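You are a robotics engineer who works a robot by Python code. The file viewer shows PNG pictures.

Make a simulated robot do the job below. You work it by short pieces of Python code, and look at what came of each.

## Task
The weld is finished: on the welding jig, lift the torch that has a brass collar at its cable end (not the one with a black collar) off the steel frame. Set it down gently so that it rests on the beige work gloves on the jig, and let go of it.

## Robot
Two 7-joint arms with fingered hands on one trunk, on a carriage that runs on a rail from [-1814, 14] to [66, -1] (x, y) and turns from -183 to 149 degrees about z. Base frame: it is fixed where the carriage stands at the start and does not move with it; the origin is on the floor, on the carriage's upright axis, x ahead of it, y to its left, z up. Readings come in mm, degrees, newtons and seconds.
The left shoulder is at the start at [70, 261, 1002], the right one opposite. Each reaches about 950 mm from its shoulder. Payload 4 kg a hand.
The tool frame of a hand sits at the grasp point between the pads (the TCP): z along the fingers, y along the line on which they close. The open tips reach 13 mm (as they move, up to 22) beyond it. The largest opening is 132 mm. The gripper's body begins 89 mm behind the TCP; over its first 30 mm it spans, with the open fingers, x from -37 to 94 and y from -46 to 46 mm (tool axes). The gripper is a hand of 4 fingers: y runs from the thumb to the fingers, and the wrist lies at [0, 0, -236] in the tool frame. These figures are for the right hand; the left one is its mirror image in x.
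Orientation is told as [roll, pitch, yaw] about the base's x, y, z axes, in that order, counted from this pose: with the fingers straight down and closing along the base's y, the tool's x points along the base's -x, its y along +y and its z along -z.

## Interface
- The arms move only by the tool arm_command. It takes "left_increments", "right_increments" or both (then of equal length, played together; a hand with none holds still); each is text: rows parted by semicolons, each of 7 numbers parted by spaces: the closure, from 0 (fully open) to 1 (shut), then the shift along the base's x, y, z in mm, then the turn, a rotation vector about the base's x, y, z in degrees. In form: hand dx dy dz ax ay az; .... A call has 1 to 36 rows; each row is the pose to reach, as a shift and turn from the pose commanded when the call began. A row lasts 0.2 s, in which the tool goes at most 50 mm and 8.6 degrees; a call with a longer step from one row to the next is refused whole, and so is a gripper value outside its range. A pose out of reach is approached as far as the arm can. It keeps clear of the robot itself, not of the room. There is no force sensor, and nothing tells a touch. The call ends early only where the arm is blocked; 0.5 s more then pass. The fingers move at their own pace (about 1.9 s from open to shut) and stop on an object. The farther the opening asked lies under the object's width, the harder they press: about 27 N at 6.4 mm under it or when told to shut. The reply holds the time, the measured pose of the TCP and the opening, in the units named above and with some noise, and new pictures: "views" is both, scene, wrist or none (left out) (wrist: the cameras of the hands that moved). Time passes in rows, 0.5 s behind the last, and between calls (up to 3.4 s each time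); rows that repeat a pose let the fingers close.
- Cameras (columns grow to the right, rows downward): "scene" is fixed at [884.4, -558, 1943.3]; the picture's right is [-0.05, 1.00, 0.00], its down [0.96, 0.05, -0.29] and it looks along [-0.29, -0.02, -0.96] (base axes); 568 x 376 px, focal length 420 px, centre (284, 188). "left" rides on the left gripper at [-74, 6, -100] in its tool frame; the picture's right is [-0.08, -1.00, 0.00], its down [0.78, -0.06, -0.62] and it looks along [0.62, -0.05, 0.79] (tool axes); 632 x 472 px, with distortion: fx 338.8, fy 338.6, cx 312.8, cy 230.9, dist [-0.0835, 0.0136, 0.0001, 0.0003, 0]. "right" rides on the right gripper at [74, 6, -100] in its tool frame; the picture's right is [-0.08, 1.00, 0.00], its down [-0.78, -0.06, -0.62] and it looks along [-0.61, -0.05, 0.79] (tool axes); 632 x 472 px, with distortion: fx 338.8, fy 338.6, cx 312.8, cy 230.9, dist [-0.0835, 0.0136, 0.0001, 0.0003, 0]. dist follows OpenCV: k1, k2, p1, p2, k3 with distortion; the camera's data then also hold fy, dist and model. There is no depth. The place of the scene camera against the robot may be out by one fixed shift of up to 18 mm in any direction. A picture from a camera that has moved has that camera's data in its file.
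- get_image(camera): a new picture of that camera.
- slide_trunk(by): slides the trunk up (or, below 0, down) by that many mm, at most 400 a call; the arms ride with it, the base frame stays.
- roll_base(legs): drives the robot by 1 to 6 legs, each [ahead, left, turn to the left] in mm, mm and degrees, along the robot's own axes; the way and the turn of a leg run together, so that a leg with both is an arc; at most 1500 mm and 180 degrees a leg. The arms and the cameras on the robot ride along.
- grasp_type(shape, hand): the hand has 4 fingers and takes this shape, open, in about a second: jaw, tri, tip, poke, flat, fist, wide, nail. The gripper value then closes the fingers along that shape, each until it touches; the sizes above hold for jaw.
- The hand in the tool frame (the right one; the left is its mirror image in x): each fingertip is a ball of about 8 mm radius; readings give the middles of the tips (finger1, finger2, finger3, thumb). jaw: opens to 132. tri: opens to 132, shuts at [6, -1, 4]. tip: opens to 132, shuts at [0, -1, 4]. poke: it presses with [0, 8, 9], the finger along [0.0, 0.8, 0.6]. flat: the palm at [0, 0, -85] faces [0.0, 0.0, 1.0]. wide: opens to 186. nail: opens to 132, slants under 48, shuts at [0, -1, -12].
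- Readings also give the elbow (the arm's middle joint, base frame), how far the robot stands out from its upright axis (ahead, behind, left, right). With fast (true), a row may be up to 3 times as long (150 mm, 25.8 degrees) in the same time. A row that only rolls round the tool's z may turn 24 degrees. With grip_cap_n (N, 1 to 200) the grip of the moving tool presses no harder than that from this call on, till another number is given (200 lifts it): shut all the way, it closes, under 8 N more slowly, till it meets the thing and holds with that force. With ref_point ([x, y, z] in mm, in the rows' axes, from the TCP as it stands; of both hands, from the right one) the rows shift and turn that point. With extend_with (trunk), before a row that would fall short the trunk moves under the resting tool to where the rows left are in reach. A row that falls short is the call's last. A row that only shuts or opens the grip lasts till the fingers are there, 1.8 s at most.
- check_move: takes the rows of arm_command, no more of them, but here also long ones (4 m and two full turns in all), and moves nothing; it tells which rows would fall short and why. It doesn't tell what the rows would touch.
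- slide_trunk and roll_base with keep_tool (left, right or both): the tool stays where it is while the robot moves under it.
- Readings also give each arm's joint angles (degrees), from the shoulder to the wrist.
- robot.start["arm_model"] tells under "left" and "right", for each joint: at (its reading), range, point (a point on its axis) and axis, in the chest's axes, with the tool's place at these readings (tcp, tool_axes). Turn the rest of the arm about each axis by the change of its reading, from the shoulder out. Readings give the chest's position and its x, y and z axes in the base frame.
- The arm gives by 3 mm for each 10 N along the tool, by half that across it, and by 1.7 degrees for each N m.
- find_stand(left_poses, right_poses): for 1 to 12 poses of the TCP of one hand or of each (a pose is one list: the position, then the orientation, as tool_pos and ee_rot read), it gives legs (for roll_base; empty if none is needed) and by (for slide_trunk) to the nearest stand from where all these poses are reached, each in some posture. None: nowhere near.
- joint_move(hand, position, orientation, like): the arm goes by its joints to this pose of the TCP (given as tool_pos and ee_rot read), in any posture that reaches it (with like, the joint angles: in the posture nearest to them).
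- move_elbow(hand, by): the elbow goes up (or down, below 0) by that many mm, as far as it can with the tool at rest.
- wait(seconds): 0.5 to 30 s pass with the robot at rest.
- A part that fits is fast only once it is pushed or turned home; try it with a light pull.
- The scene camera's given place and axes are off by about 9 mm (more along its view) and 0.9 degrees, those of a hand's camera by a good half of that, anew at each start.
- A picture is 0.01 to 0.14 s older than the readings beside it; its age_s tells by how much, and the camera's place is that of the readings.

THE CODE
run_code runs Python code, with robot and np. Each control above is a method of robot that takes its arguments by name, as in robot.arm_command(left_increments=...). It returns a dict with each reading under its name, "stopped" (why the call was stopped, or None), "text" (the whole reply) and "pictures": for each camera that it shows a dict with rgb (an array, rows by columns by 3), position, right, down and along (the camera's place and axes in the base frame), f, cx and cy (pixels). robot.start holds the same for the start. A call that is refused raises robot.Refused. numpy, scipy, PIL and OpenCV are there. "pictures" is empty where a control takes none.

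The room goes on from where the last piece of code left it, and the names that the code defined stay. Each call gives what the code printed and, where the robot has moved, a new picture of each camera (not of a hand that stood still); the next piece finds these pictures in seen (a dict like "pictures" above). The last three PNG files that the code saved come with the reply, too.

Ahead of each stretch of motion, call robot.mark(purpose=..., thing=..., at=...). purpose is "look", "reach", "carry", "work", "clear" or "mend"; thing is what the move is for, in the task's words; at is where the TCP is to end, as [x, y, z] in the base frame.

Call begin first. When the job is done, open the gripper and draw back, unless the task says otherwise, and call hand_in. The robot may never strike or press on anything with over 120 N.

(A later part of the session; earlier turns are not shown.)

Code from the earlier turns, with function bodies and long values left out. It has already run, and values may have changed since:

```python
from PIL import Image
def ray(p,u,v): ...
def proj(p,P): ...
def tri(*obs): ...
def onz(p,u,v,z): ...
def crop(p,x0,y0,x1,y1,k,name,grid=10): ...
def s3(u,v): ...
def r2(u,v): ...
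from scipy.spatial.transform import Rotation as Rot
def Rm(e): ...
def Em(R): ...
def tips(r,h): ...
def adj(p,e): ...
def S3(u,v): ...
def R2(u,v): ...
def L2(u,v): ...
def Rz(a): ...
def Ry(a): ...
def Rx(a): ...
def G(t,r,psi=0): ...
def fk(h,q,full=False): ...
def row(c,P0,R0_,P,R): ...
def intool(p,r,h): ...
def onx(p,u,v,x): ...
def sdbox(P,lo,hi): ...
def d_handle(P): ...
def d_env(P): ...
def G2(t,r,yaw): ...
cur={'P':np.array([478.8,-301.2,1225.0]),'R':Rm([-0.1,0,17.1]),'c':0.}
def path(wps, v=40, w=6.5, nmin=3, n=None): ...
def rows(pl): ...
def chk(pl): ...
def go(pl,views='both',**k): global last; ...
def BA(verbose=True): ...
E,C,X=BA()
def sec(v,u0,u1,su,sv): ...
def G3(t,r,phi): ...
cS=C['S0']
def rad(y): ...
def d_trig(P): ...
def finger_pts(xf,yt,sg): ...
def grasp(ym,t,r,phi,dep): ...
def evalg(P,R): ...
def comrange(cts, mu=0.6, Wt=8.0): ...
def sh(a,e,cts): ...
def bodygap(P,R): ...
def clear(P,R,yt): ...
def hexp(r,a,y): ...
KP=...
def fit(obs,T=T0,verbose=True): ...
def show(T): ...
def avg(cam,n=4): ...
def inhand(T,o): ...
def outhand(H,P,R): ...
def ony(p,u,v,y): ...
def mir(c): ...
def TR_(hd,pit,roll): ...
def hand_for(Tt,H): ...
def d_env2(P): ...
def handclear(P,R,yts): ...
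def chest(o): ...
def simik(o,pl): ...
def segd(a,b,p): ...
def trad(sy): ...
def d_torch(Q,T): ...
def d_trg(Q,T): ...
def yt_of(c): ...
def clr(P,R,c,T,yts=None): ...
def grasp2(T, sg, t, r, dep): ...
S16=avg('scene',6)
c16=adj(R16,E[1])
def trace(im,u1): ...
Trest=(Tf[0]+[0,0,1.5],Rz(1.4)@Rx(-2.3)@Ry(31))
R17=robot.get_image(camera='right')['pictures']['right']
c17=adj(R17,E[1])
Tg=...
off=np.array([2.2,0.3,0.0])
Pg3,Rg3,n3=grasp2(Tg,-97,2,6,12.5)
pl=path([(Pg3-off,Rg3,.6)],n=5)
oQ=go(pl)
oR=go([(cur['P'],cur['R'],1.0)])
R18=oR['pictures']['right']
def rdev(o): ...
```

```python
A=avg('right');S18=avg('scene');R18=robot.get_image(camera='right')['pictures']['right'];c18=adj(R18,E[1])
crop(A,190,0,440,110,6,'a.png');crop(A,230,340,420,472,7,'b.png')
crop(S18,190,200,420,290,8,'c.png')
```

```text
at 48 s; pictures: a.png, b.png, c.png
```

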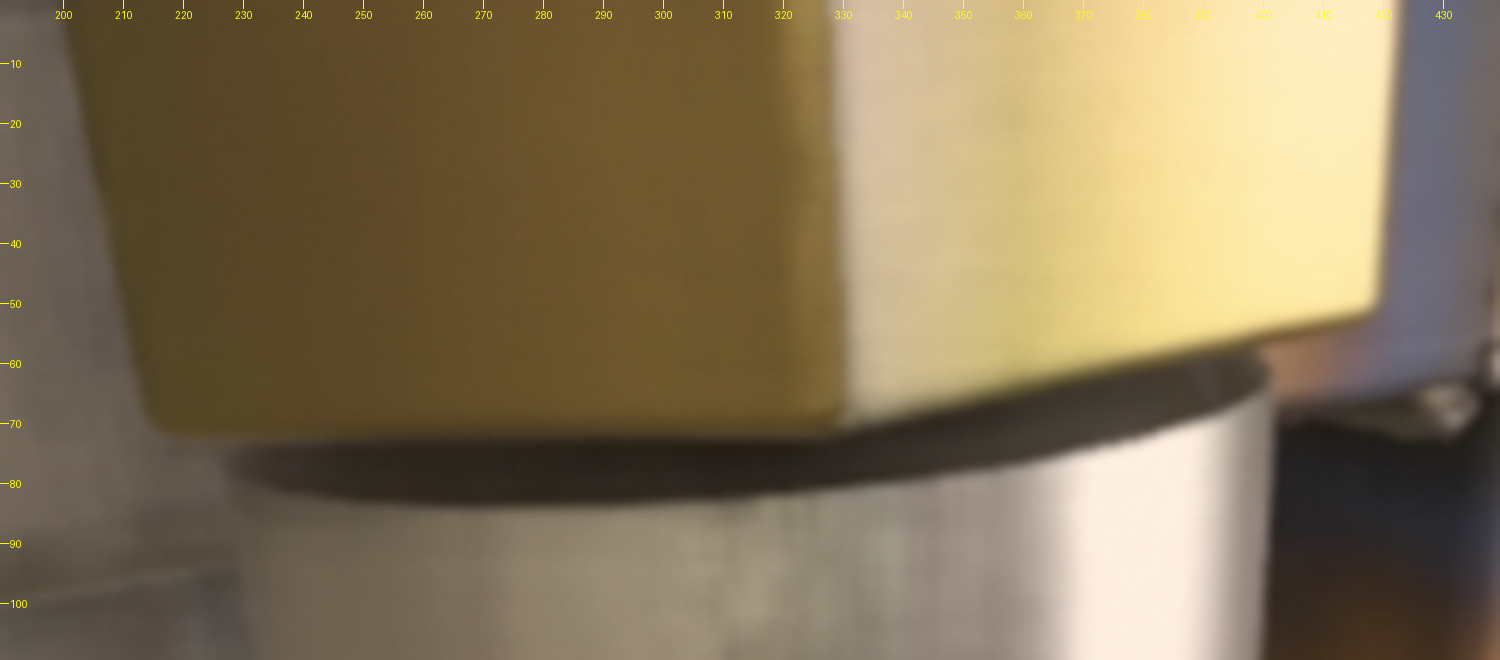

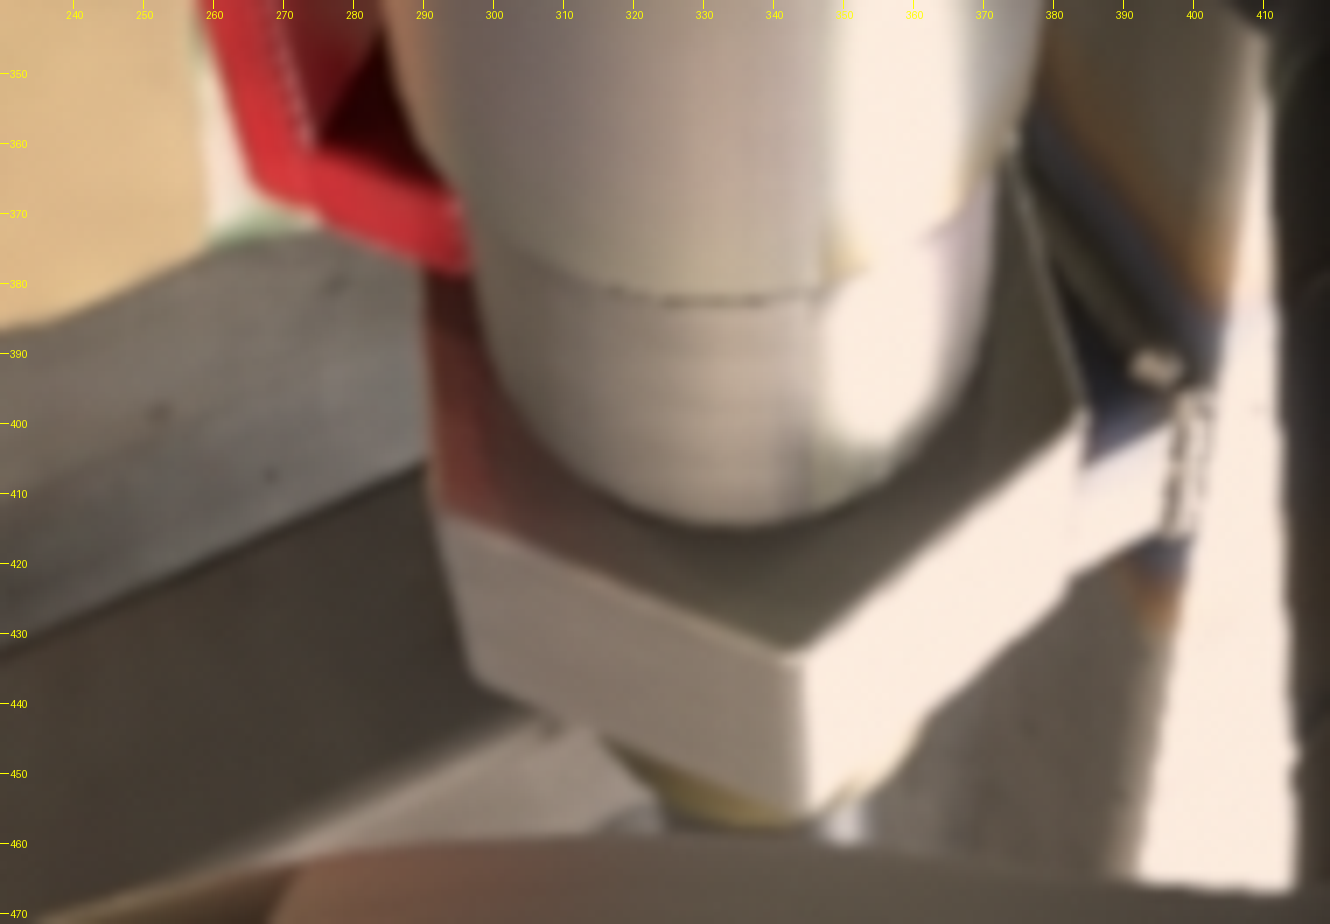

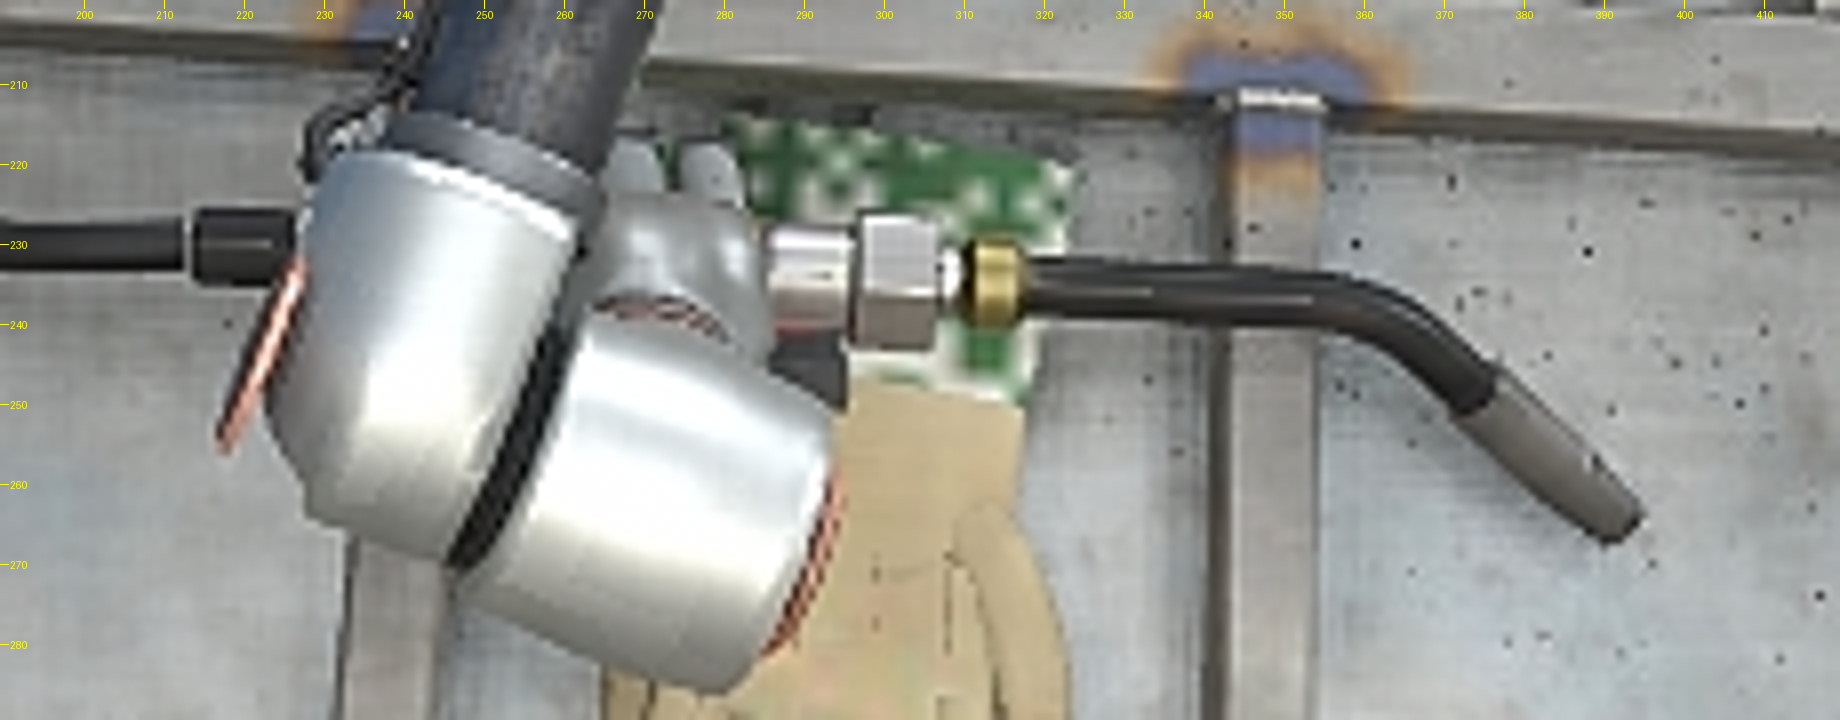

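```python
KP['colD']=hexp(22.6,60,-155);KP['colA']=hexp(22.6,120,-155);KP['colB']=hexp(22.6,180,-155);KP['colC']=hexp(22.6,240,-155)
for k,a in (('blkD',60),('blkA',120),('blkB',180),('blkC',240)): KP[k]=hexp(23.3,a,-24)
Th=fit([('colD',c18,215,71,3),('colA',c18,330.5,71,3),('colB',c18,419,51,3),('blkD',c18,291.5,411.5,2),('blkA',c18,343,433.5,2),('blkB',c18,384,399,2),('blkDf',c18,297,436.5,2),('blkAf',c18,344,456,2),('blkBf',c18,382,425,2),
('nut',cS,314,234.7,1),('tip',cS,392.3,265.3,1),('nozb',cS,374,248.7,1),('bend',cS,354,236.3,2),('relief',cS,213.5,230.3,2)],Tg)
Hh=inhand(Th,oR);print(Hh[0].round(1),Hh[1].round(2))
print('axis at tool x=0',(Hh[0]-Hh[1][:,1]*Hh[0][0]/Hh[1][0,1]).round(1))
print(((tips(oR,'right')-Th[0])@Th[1]).round(1))
```

```text
res [ 0.8 -0.  -0.3 -0.2 -0.1  0.4 -0.6  0.7  0.   0.2  0.4 -0.4 -0.4  0.2
 -0.1  0.4 -0.3 -0.8 -1.2 -0.9 -1.2 -0.4  0.3 -0.6  1.3 -0.1 -0.2 -1. ]
heading 90.3 pitch -2.2 roll 48.1 {'relief': [697.0, -706.0, 956.0], 'col': [696.0, -655.0, 954.0], 'nut': [695.0, -466.0, 946.0], 'bend': [695.0, -359.0, 942.0], 'tip': [751.0, -258.0, 875.0]} block [ 695.5 -495.7  947.5]
[-92.2   4.6 -27.9] [[-0.01 -1.    0.05]
 [-0.92 -0.01 -0.39]
 [ 0.39 -0.04 -0.92]]
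axis at tool x=0 [  0.    5.9 -23.8]
[[   8.  -116.8  -24.5]
 [   9.5  -93.1  -23.9]
 [  11.   -70.5  -23.8]
 [  22.   -93.6  -15.2]]
at 48 s; pictures: none, as the robot has not moved
```

```python
robot.mark(purpose="carry",thing="torch with the brass collar",at=[775,-512,909])
def tpath(T0_,Ts,H,c=1.,v=20,w=4,n=None,sref=-95):
    # smooth path of the torch through the poses Ts; rows for the hand that holds it as H
    ref=np.array([0,sref,0.]);sv=dict(cur)
    cur['P'],cur['R']=T0_[0]+T0_[1]@ref,T0_[1]
    pl=path([(T[0]+T[1]@ref,T[1],c) for T in Ts],v=v,w=w,n=n);cur.update(sv)
    out=[];tt=[]
    for P,R,_ in pl:
        T=(P-R@ref,R);Ph,Rh=hand_for(T,H);out.append((Ph,Rh,c));tt.append(T)
    return out,tt
def Tat(x,y,z,hd,pit,roll,sref=-95):
    R=TR_(hd,pit,roll);return (np.array([x,y,z])-R@[0,sref,0],R)
TK=np.array([[0,-220,0],[0,-195,0],[0,-183,0],[0,-158,0],[0,-22,0],[0,-2,0],[0,18,0],[0,60,0],[0,100,0],[0,130,0],[15,155,0],[34,175,0],[60,201,0],[85.5,228,0],[91,235,0],[28,-80,0],[28,-30,0]]);TKr=np.array([11,11,23,23,23,23,14,9,9,9,9,11,11,10,1,7,7])
def tclear(T): 
    d=d_env2(TK@T[1].T+T[0])-TKr;return round(float(d.min())),int(d.argmin())
# the hold as seen from the commanded pose
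Hk=(cur['R'].T@(Th[0]-cur['P']),cur['R'].T@Th[1])
g0=Th[0]+Th[1]@[0,-95,0];print(g0)
T1=Tat(g0[0]+3,g0[1]+12,g0[2]+14,88,0,12)
pl,tt=tpath(Th,[T1],Hk,w=5)
for (P,R,c),T in zip(pl,tt): print(P.round(),tclear(T),handclear(P+off,R,[8,7,5,8]))
chk(pl)
oS=go(pl)
print('dev',(np.array(oS['right_tool_pos'])-cur['P']).round(1),rdev(oS))
R19=oS['pictures']['right']
Image.fromarray(np.concatenate([R18['rgb'],R19['rgb']],1)).resize((1896,708),Image.LANCZOS).save('a.png')
crop(oS['pictures']['scene'],190,170,430,330,7,'c.png')
```

```text
[ 696.01348528 -579.09734691  950.75680616]
[ 690. -579.  929.] (-3, 13) ([19, 35, 23, 31], 83)
[ 692. -578.  930.] (3, 13) ([20, 34, 24, 32], 88)
[ 694. -576.  931.] (11, 13) ([22, 34, 24, 32], 95)
[ 696. -575.  932.] (19, 13) ([23, 34, 26, 33], 101)
[ 698. -573.  934.] (21, 3) ([25, 34, 27, 34], 106)
[ 700. -572.  936.] (23, 3) ([27, 35, 28, 36], 108)
[ 703. -570.  938.] (24, 3) ([29, 35, 30, 37], 104)
[ 705. -569.  940.] (25, 3) ([31, 36, 32, 39], 99)
[ 706. -567.  942.] (26, 3) ([33, 37, 33, 41], 96)
[ 707. -567.  943.] (27, 3) ([34, 37, 34, 42], 94)
10 every row is in reach
right fingertips at the last pose, as now bent (base frame): [[701.0, -589.0, 939.0], [703.0, -567.0, 938.0], [706.0, -544.0, 938.0], [716.0, -567.0, 945.0]]
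stopped None
time_s 50.3
right_tool_pos [710.3, -567.7, 937.3]
right_ee_rot [-11.2, 2.8, 88.2]
right_gripper_width 7.1
right_fingertips [[23.4, 6.3, 3.0], [0.3, 5.7, 2.7], [-23.1, 4.6, 2.7], [0.1, -8.1, 0.0]]
right_joint angles [120.7, 91.3, -107.6, 73.3, -97.4, 91.1, -0.2]
right_elbow [336.9, -581.5, 1106.3]
chest position [64.8, -2.6, 1103.2]
cmd [ 707.1 -566.8  942.6] [-11.2   2.7  88.2]
dev [ 3.2 -0.9 -5.3] [-0.08 -0.02 -0.  ]
at 50 s; pictures: scene, right, a.png, c.png
```

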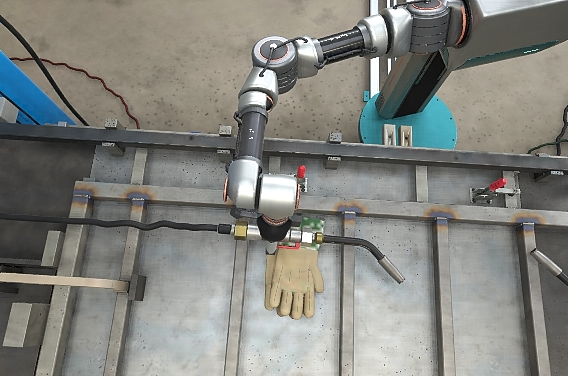

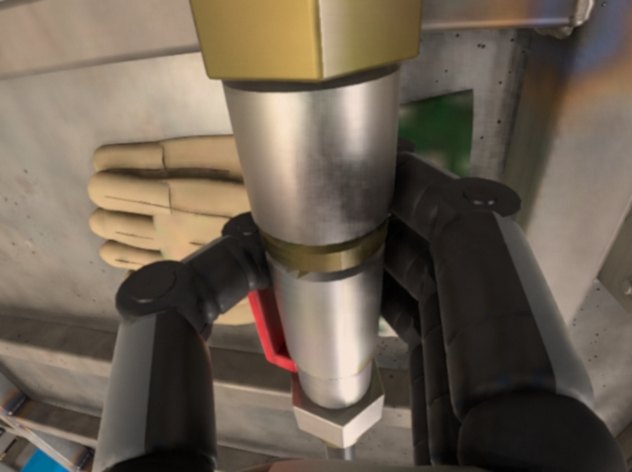

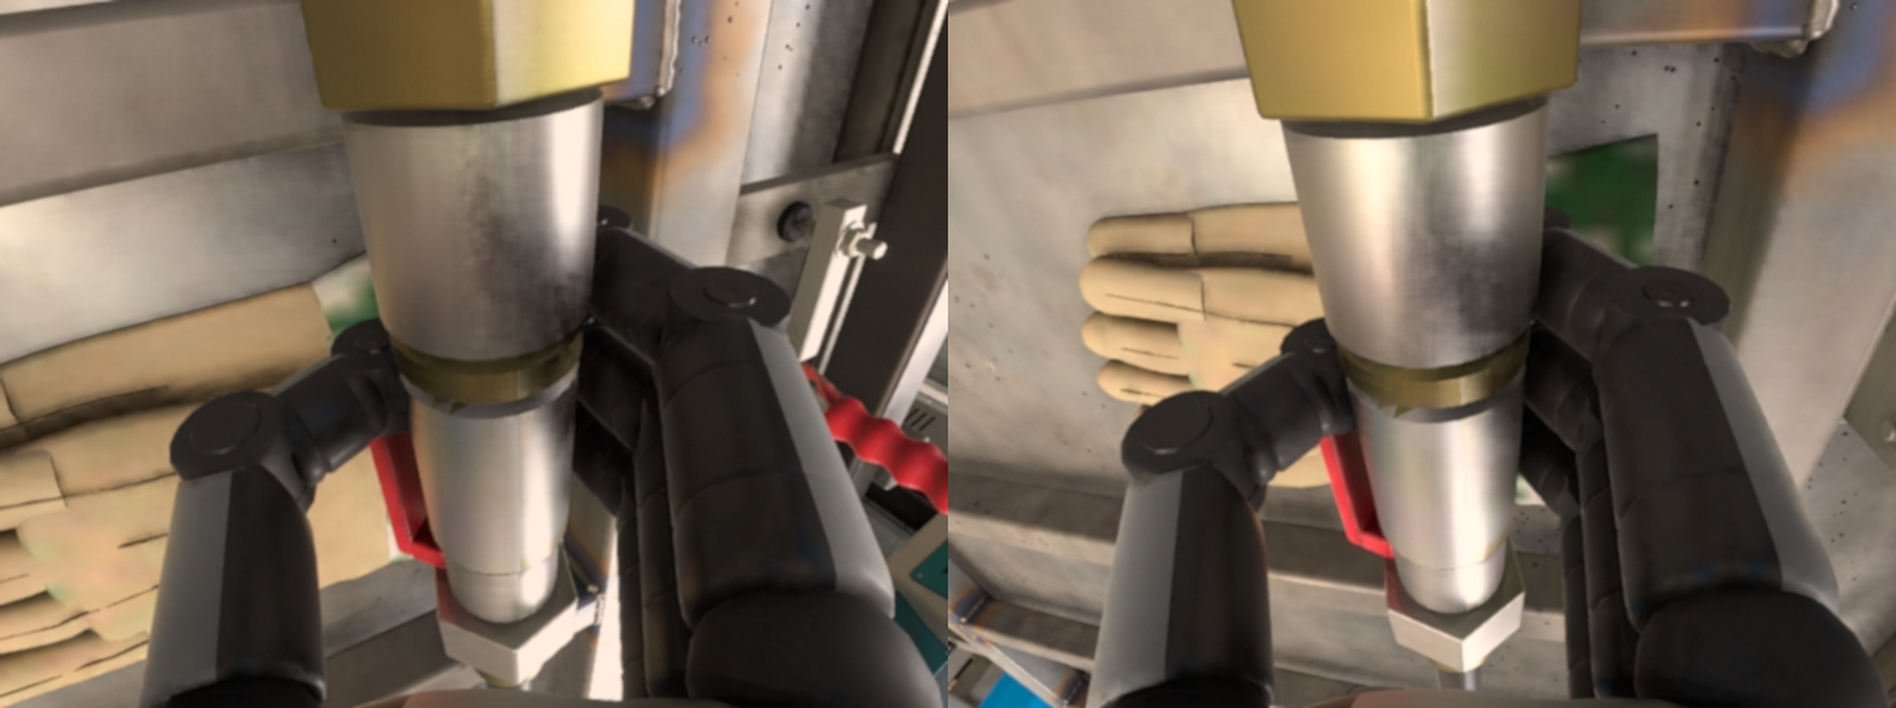

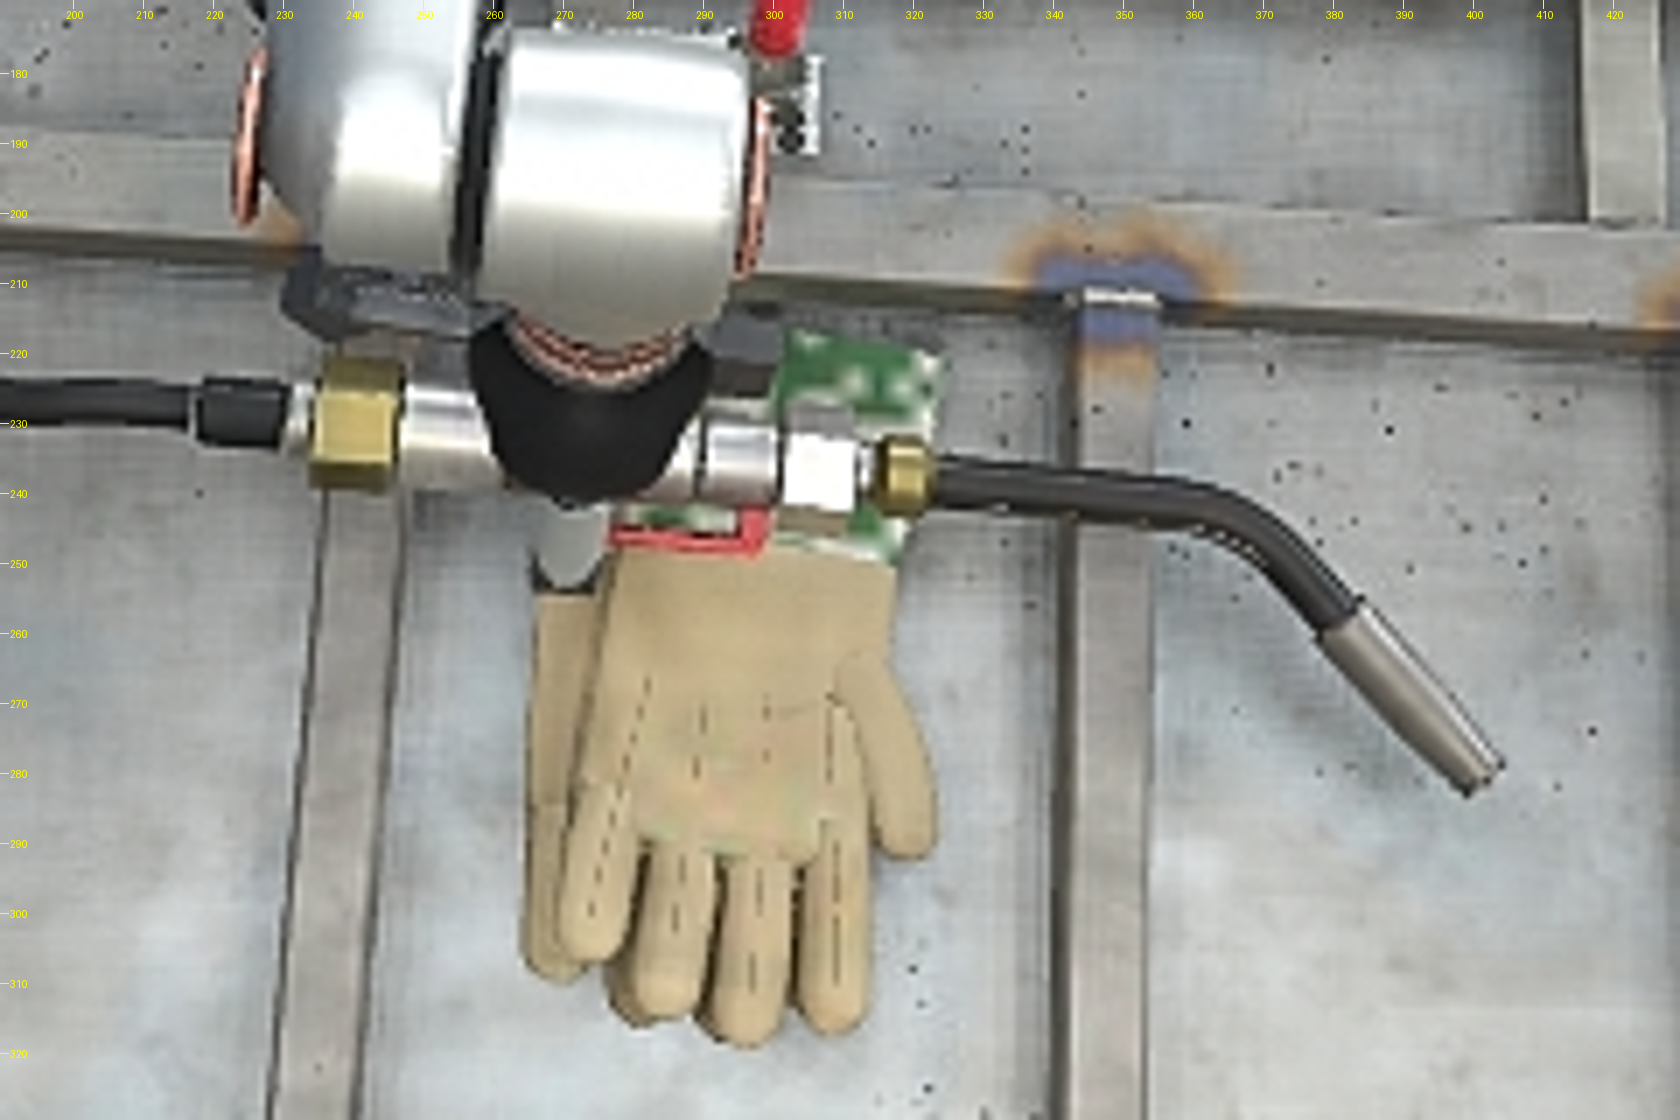

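```python
Tcmd=outhand(Hk,cur['P'],cur['R']);show(Tcmd)
T2=Tat(742,-505,970,52,0.5,10)
pl,tt=tpath(Tcmd,[T2],Hk,v=14,w=4.5)
for (P,R,c),T in zip(pl,tt): print(P.round(),tclear((T[0]+[0,0,-5],T[1])),handclear(P+off+[0,0,-5],R,[8,7,5,8]))
chk(pl)
oT=go(pl)
print('dev',(np.array(oT['right_tool_pos'])-cur['P']).round(1),rdev(oT))
R20=oT['pictures']['right']
Image.fromarray(np.concatenate([R19['rgb'],R20['rgb']],1)).resize((1896,708),Image.LANCZOS).save('a.png')
crop(oT['pictures']['scene'],100,150,430,376,5,'c.png',20)
```

```text
heading 88.0 pitch 0.0 roll 12.0 {'relief': [695.0, -694.0, 965.0], 'col': [696.0, -643.0, 965.0], 'nut': [703.0, -454.0, 965.0], 'bend': [707.0, -347.0, 965.0], 'tip': [794.0, -247.0, 947.0]} block [ 701.9 -483.6  964.8]
[ 709. -564.  943.] (22, 3) ([34, 32, 29, 37], 94)
[ 713. -559.  943.] (22, 2) ([39, 31, 30, 36], 97)
[ 717. -553.  944.] (23, 2) ([38, 31, 30, 36], 101)
[ 722. -547.  944.] (24, 2) ([36, 32, 31, 37], 104)
[ 726. -541.  945.] (24, 2) ([34, 32, 32, 37], 107)
[ 731. -535.  946.] (26, 2) ([34, 33, 32, 38], 110)
[ 735. -529.  946.] (29, 2) ([34, 33, 33, 39], 113)
[ 740. -523.  947.] (33, 2) ([35, 34, 33, 39], 115)
[ 744. -517.  947.] (38, 0) ([35, 35, 34, 40], 118)
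[ 748. -512.  948.] (41, 0) ([36, 35, 35, 40], 120)
[ 750. -510.  948.] (42, 7) ([36, 35, 35, 41], 119)
11 every row is in reach
right fingertips at the last pose, as now bent (base frame): [[733.0, -525.0, 944.0], [747.0, -507.0, 943.0], [763.0, -490.0, 943.0], [757.0, -514.0, 950.0]]
stopped None
time_s 53.0
right_tool_pos [750.7, -510.8, 943.6]
right_ee_rot [-13.0, 2.6, 52.8]
right_gripper_width 2.2
right_fingertips [[23.8, -4.0, 0.2], [-0.7, 4.4, 4.4], [-22.6, 2.5, 2.7], [0.1, -8.1, 1.4]]
right_joint angles [115.7, 80.7, -106.9, 73.1, -99.9, 91.9, 44.7]
right_elbow [394.9, -551.3, 1134.7]
chest position [65.1, -2.4, 1103.2]
cmd [ 749.5 -509.8  948.1] [-13.2   2.2  52.1]
dev [ 1.2 -1.  -4.5] [-0.19  0.38  0.68]
at 53 s; pictures: scene, right, a.png, c.png
```

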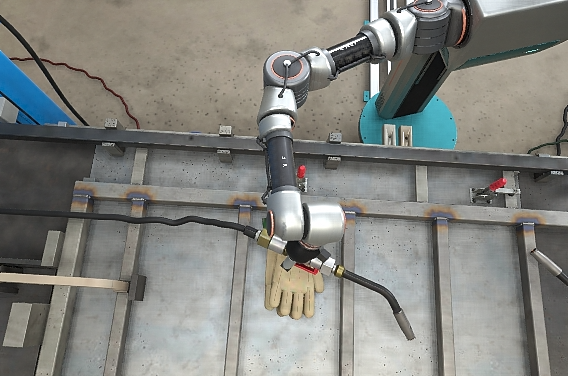

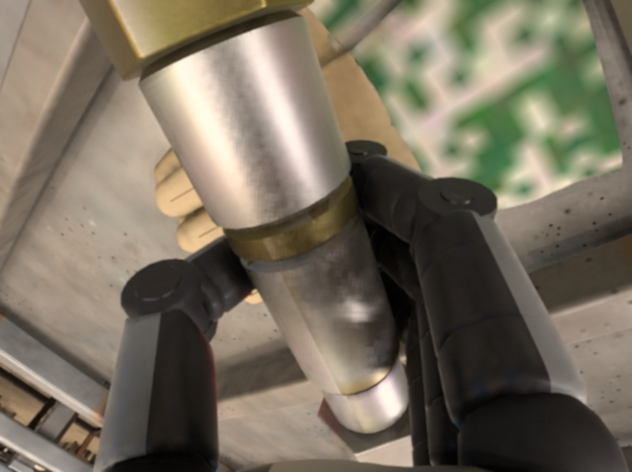

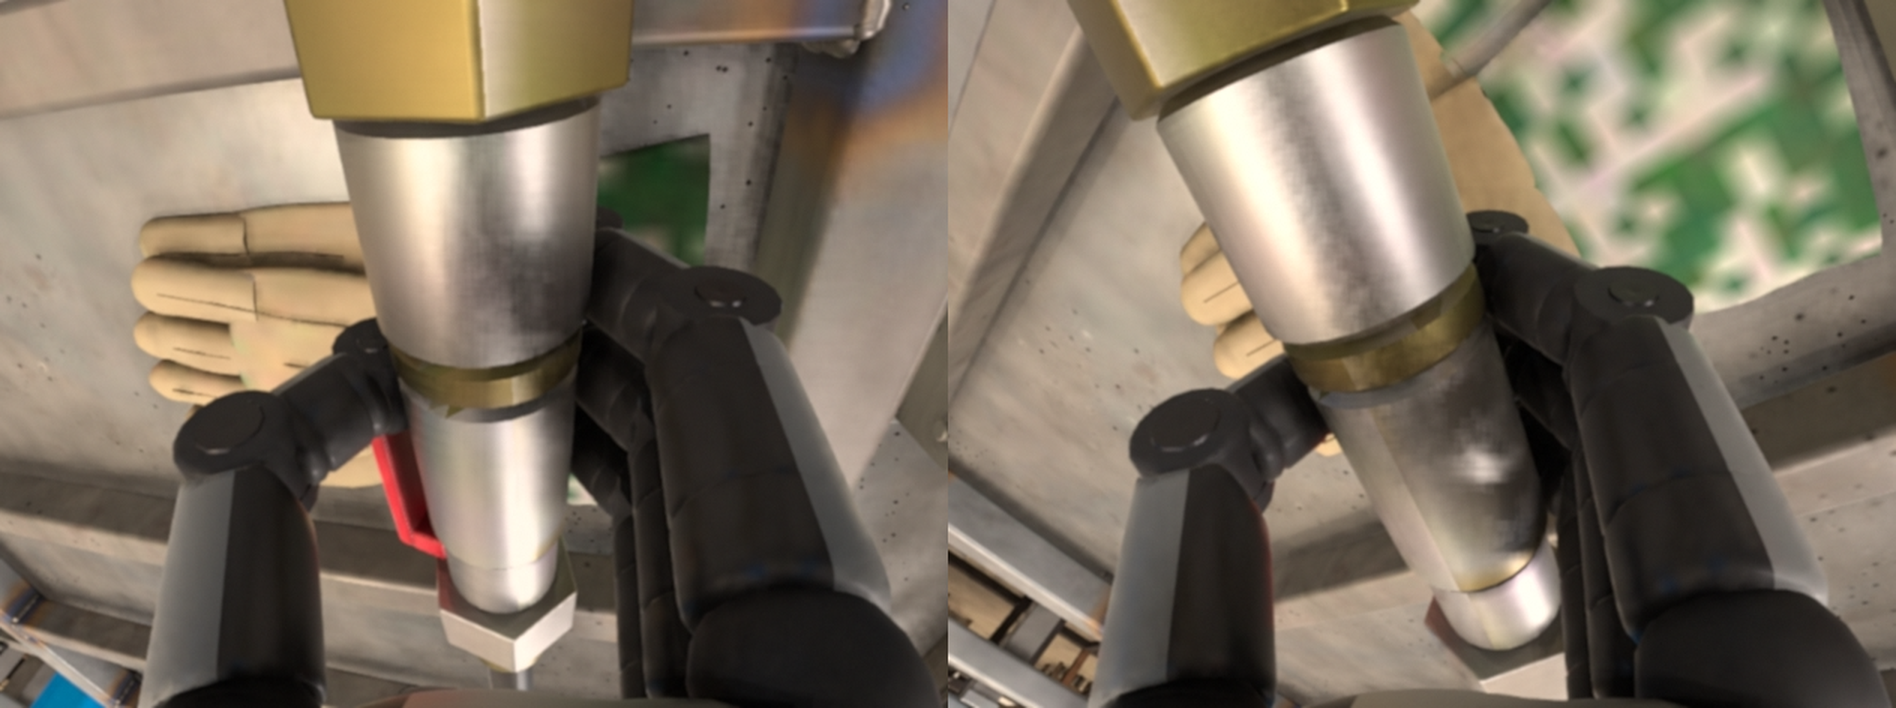

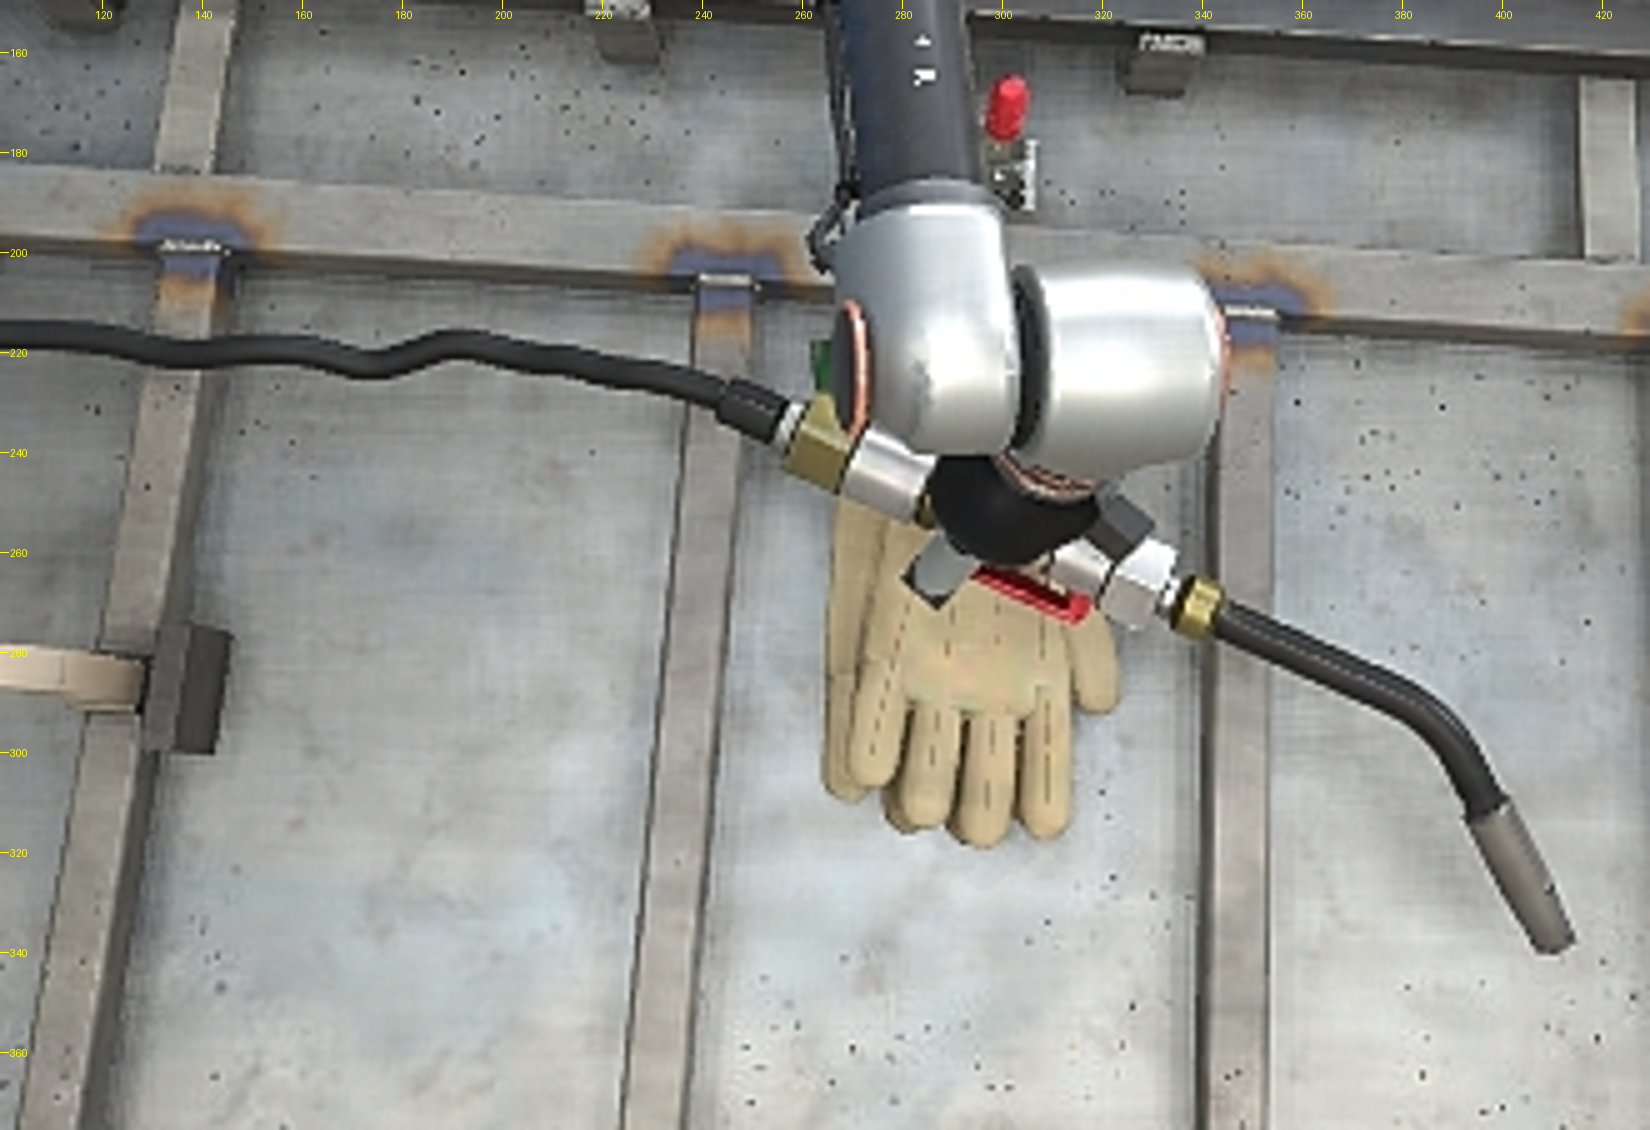

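```python
A=avg('right');S20=avg('scene');R20=robot.get_image(camera='right')['pictures']['right'];c20=adj(R20,E[1])
crop(A,60,0,360,130,5,'a.png');crop(A,290,350,450,472,8,'b.png')
crop(S20,220,210,430,350,8,'c.png')
```

```text
at 55 s; pictures: a.png, b.png, c.png
```

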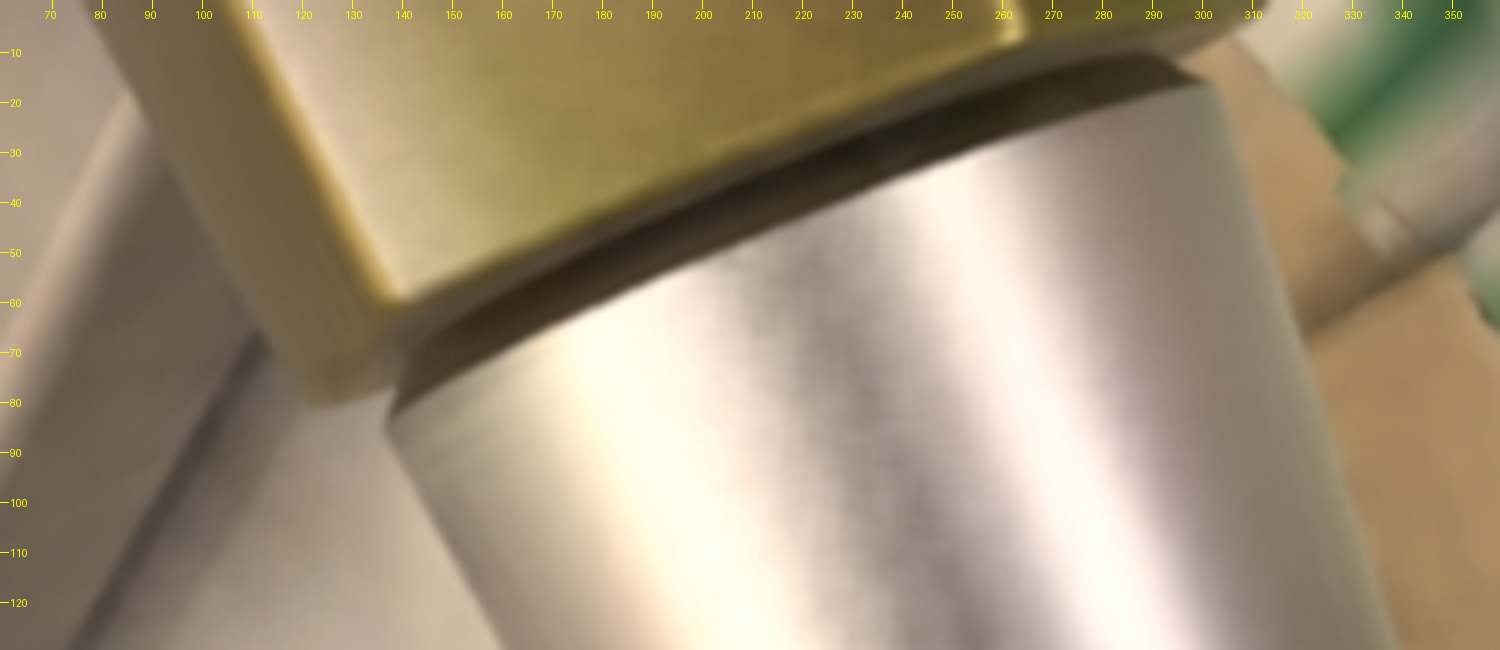

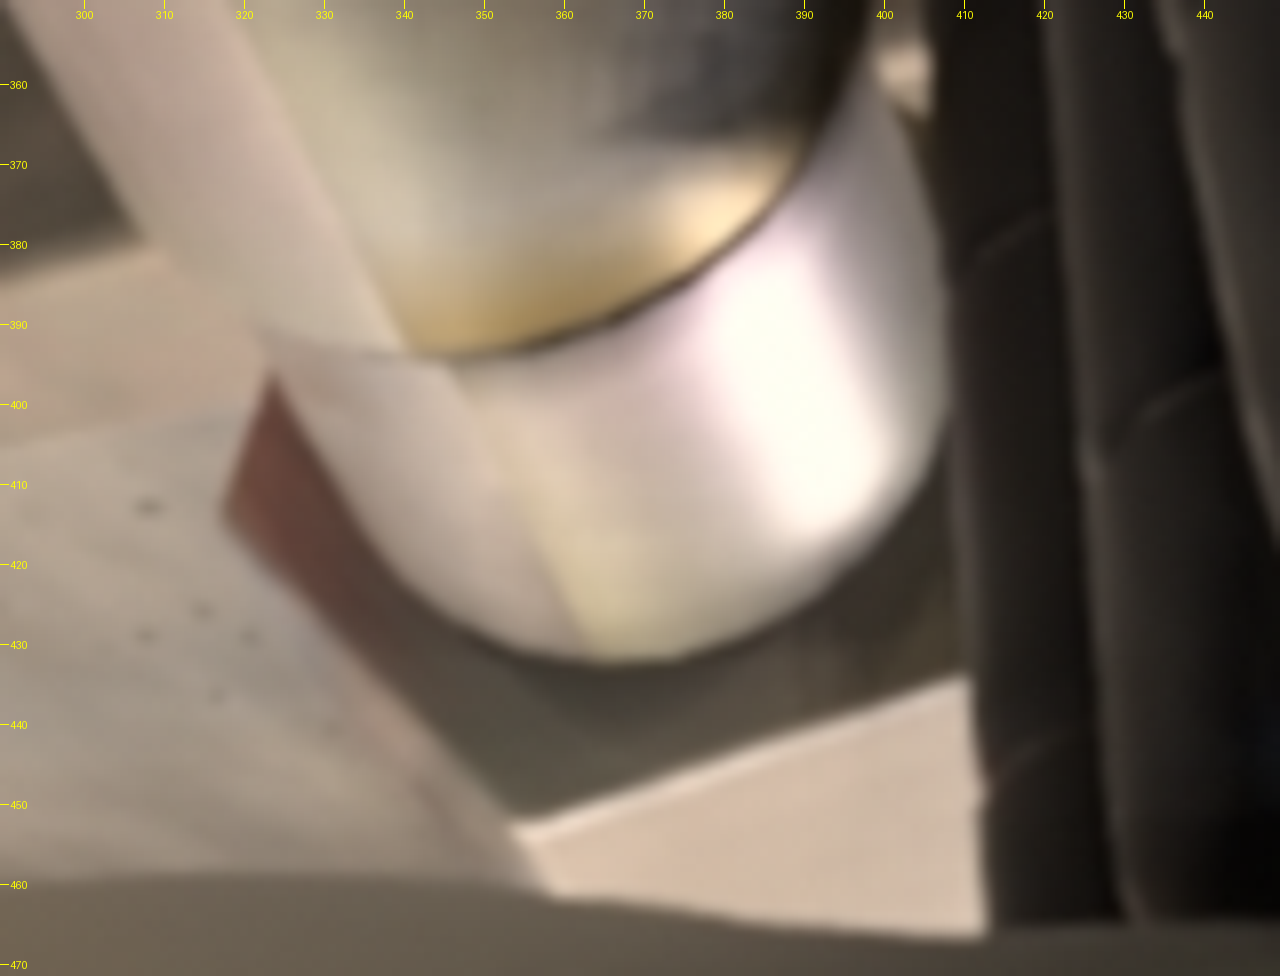

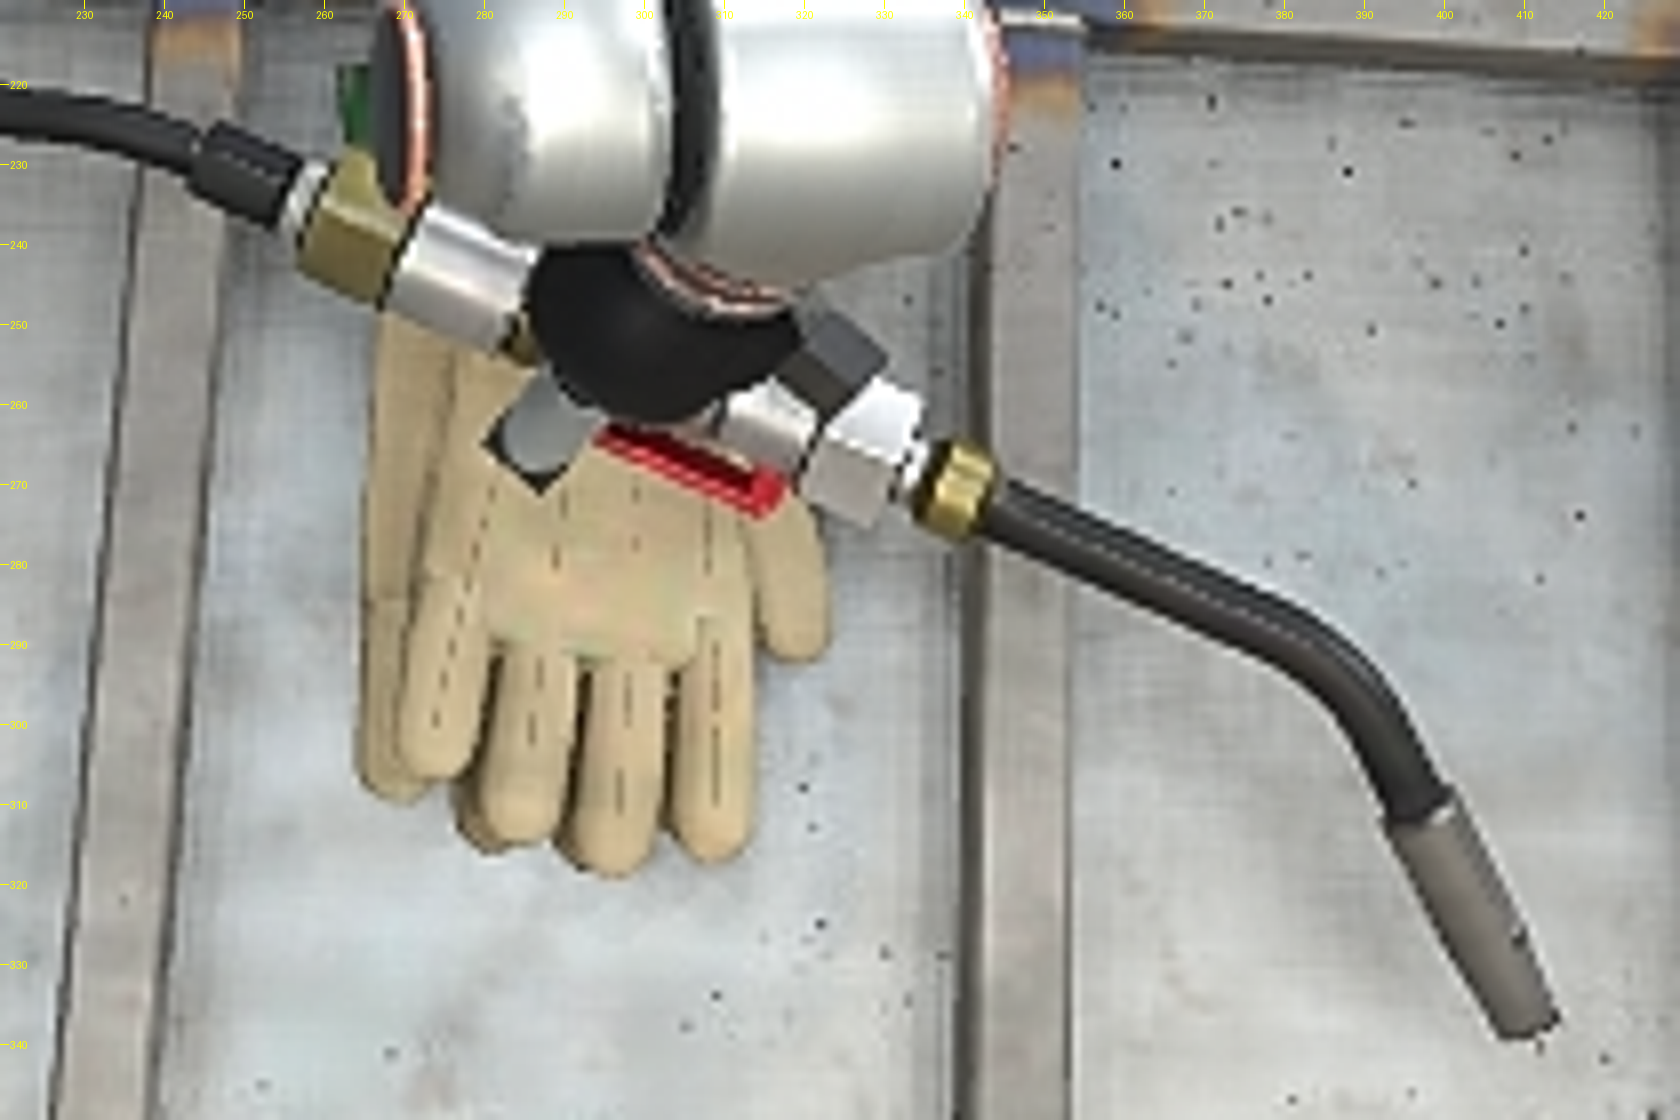

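```python
Ti=fit([('colD',c20,122,79,4),('colA',c20,139,59.5,4),('colB',c20,262.5,7,4),('blkD',c20,317.5,413.5,2),('blkA',c20,354.5,454,2),
('nut',cS,339,270.3,1),('tip',cS,410.5,338,1),('nozb',cS,396.7,310.5,1),('bend',cS,378,287.5,2),('relief',cS,244.7,228.5,2),('col',cS,264,238.5,1.5)],Tat(742,-505,970,68,0,40))
Hi=inhand(Ti,oT);print(Hi[0].round(1),Hi[1].round(2))
print(((tips(oT,'right')-Ti[0])@Ti[1]).round(1))
print(R20['position'],oT['pictures']['right']['position'])
for im in (S16,S18,oS['pictures']['scene']['rgb'],S20): print([float(x) for x in trace(im,240)])
```

```text
res [-0.1  0.5  0.2  0.1  0.4 -0.1 -1.2  0.2 -0.  -0.3 -0.5 -0.5 -0.5 -0.6
  0.7 -0.3  2.3  0.8 -0.4 -0.  -0.3 -1. ]
heading 69.0 pitch 1.9 roll 36.2 {'relief': [696.0, -631.0, 969.0], 'col': [714.0, -584.0, 970.0], 'nut': [782.0, -407.0, 976.0], 'bend': [820.0, -308.0, 980.0], 'tip': [922.0, -235.0, 933.0]} block [ 771.  -435.   975.5]
[-82.1  24.  -42.5] [[-0.27 -0.96 -0.1 ]
 [-0.62  0.25 -0.74]
 [ 0.74 -0.14 -0.66]]
[[  20.1 -114.4  -18.4]
 [  24.6  -89.4  -24.9]
 [  30.5  -68.7  -20.1]
 [  30.   -92.9  -13.7]]
[ 685.8 -549.2 1043.9] [ 686.  -549.1 1043.9]
[217.0, 217.8, 218.5, 219.0, 219.5, 220.5, 221.5, 227.7, 223.3, 223.7, 224.2, 225.9, 227.9, 229.6, 229.7, 229.1, 229.8, 231.1, 231.7, 228.7, 226.5, 227.8, 229.1, 230.2, 231.6, 231.1, 230.7, 232.9, 233.2, 238.0]
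[217.0, 217.9, 218.3, 219.0, 219.5, 220.2, 221.2, 227.7, 223.1, 223.6, 224.4, 226.3, 228.7, 229.8, 229.9, 229.8, 229.9, 230.8, 229.8, 226.7, 225.8, 227.0, 228.1, 229.9, 230.6, 230.7, 230.8, 232.8, 228.5, 212.4]
[216.1, 217.2, 217.6, 218.0, 218.7, 219.2, 219.6, 220.1, 221.2, 220.9, 221.1, 221.8, 222.8, 224.1, 223.7, 222.8, 223.7, 225.8, 227.6, 225.6, 223.6, 224.8, 225.8, 226.6, 227.6, 226.7, 227.8, 227.3, 230.9, 213.8]
[212.5, 212.5, 212.5, 212.5, 212.8, 213.2, 213.7, 214.0, 214.7, 214.7, 215.4, 215.9, 216.4, 216.7, 216.8, 217.9, 219.8, 220.3, 219.8, 219.5, 220.6, 222.3, 221.6, 219.4, 218.8, 220.7, 221.6, 223.6, 224.6, 225.9]
at 55 s; pictures: none, as the robot has not moved
```

```python
pl=path([(cur['P']+[0,55,8],cur['R'],1.)],v=14)
oU=go(pl)
print('dev',(np.array(oU['right_tool_pos'])-cur['P']).round(1),rdev(oU))
crop(oU['pictures']['scene'],0,150,480,376,4,'c.png',20)
```

```text
stopped None
time_s 56.7
right_tool_pos [751.6, -458.7, 951.0]
right_ee_rot [-13.1, 2.5, 52.8]
right_gripper_width 1.6
right_fingertips [[22.8, -5.4, -1.0], [-0.7, 4.4, 4.4], [-22.6, 2.5, 2.7], [0.1, -8.1, 1.4]]
right_joint angles [118.6, 77.4, -110.6, 78.0, -97.8, 92.6, 52.5]
right_elbow [405.4, -541.6, 1145.0]
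chest position [65.0, -2.6, 1102.9]
cmd [ 749.5 -454.8  956.1] [-13.2   2.2  52.1]
dev [ 2.1 -3.9 -5.1] [-0.17  0.24  0.69]
at 57 s; pictures: scene, right, c.png
```

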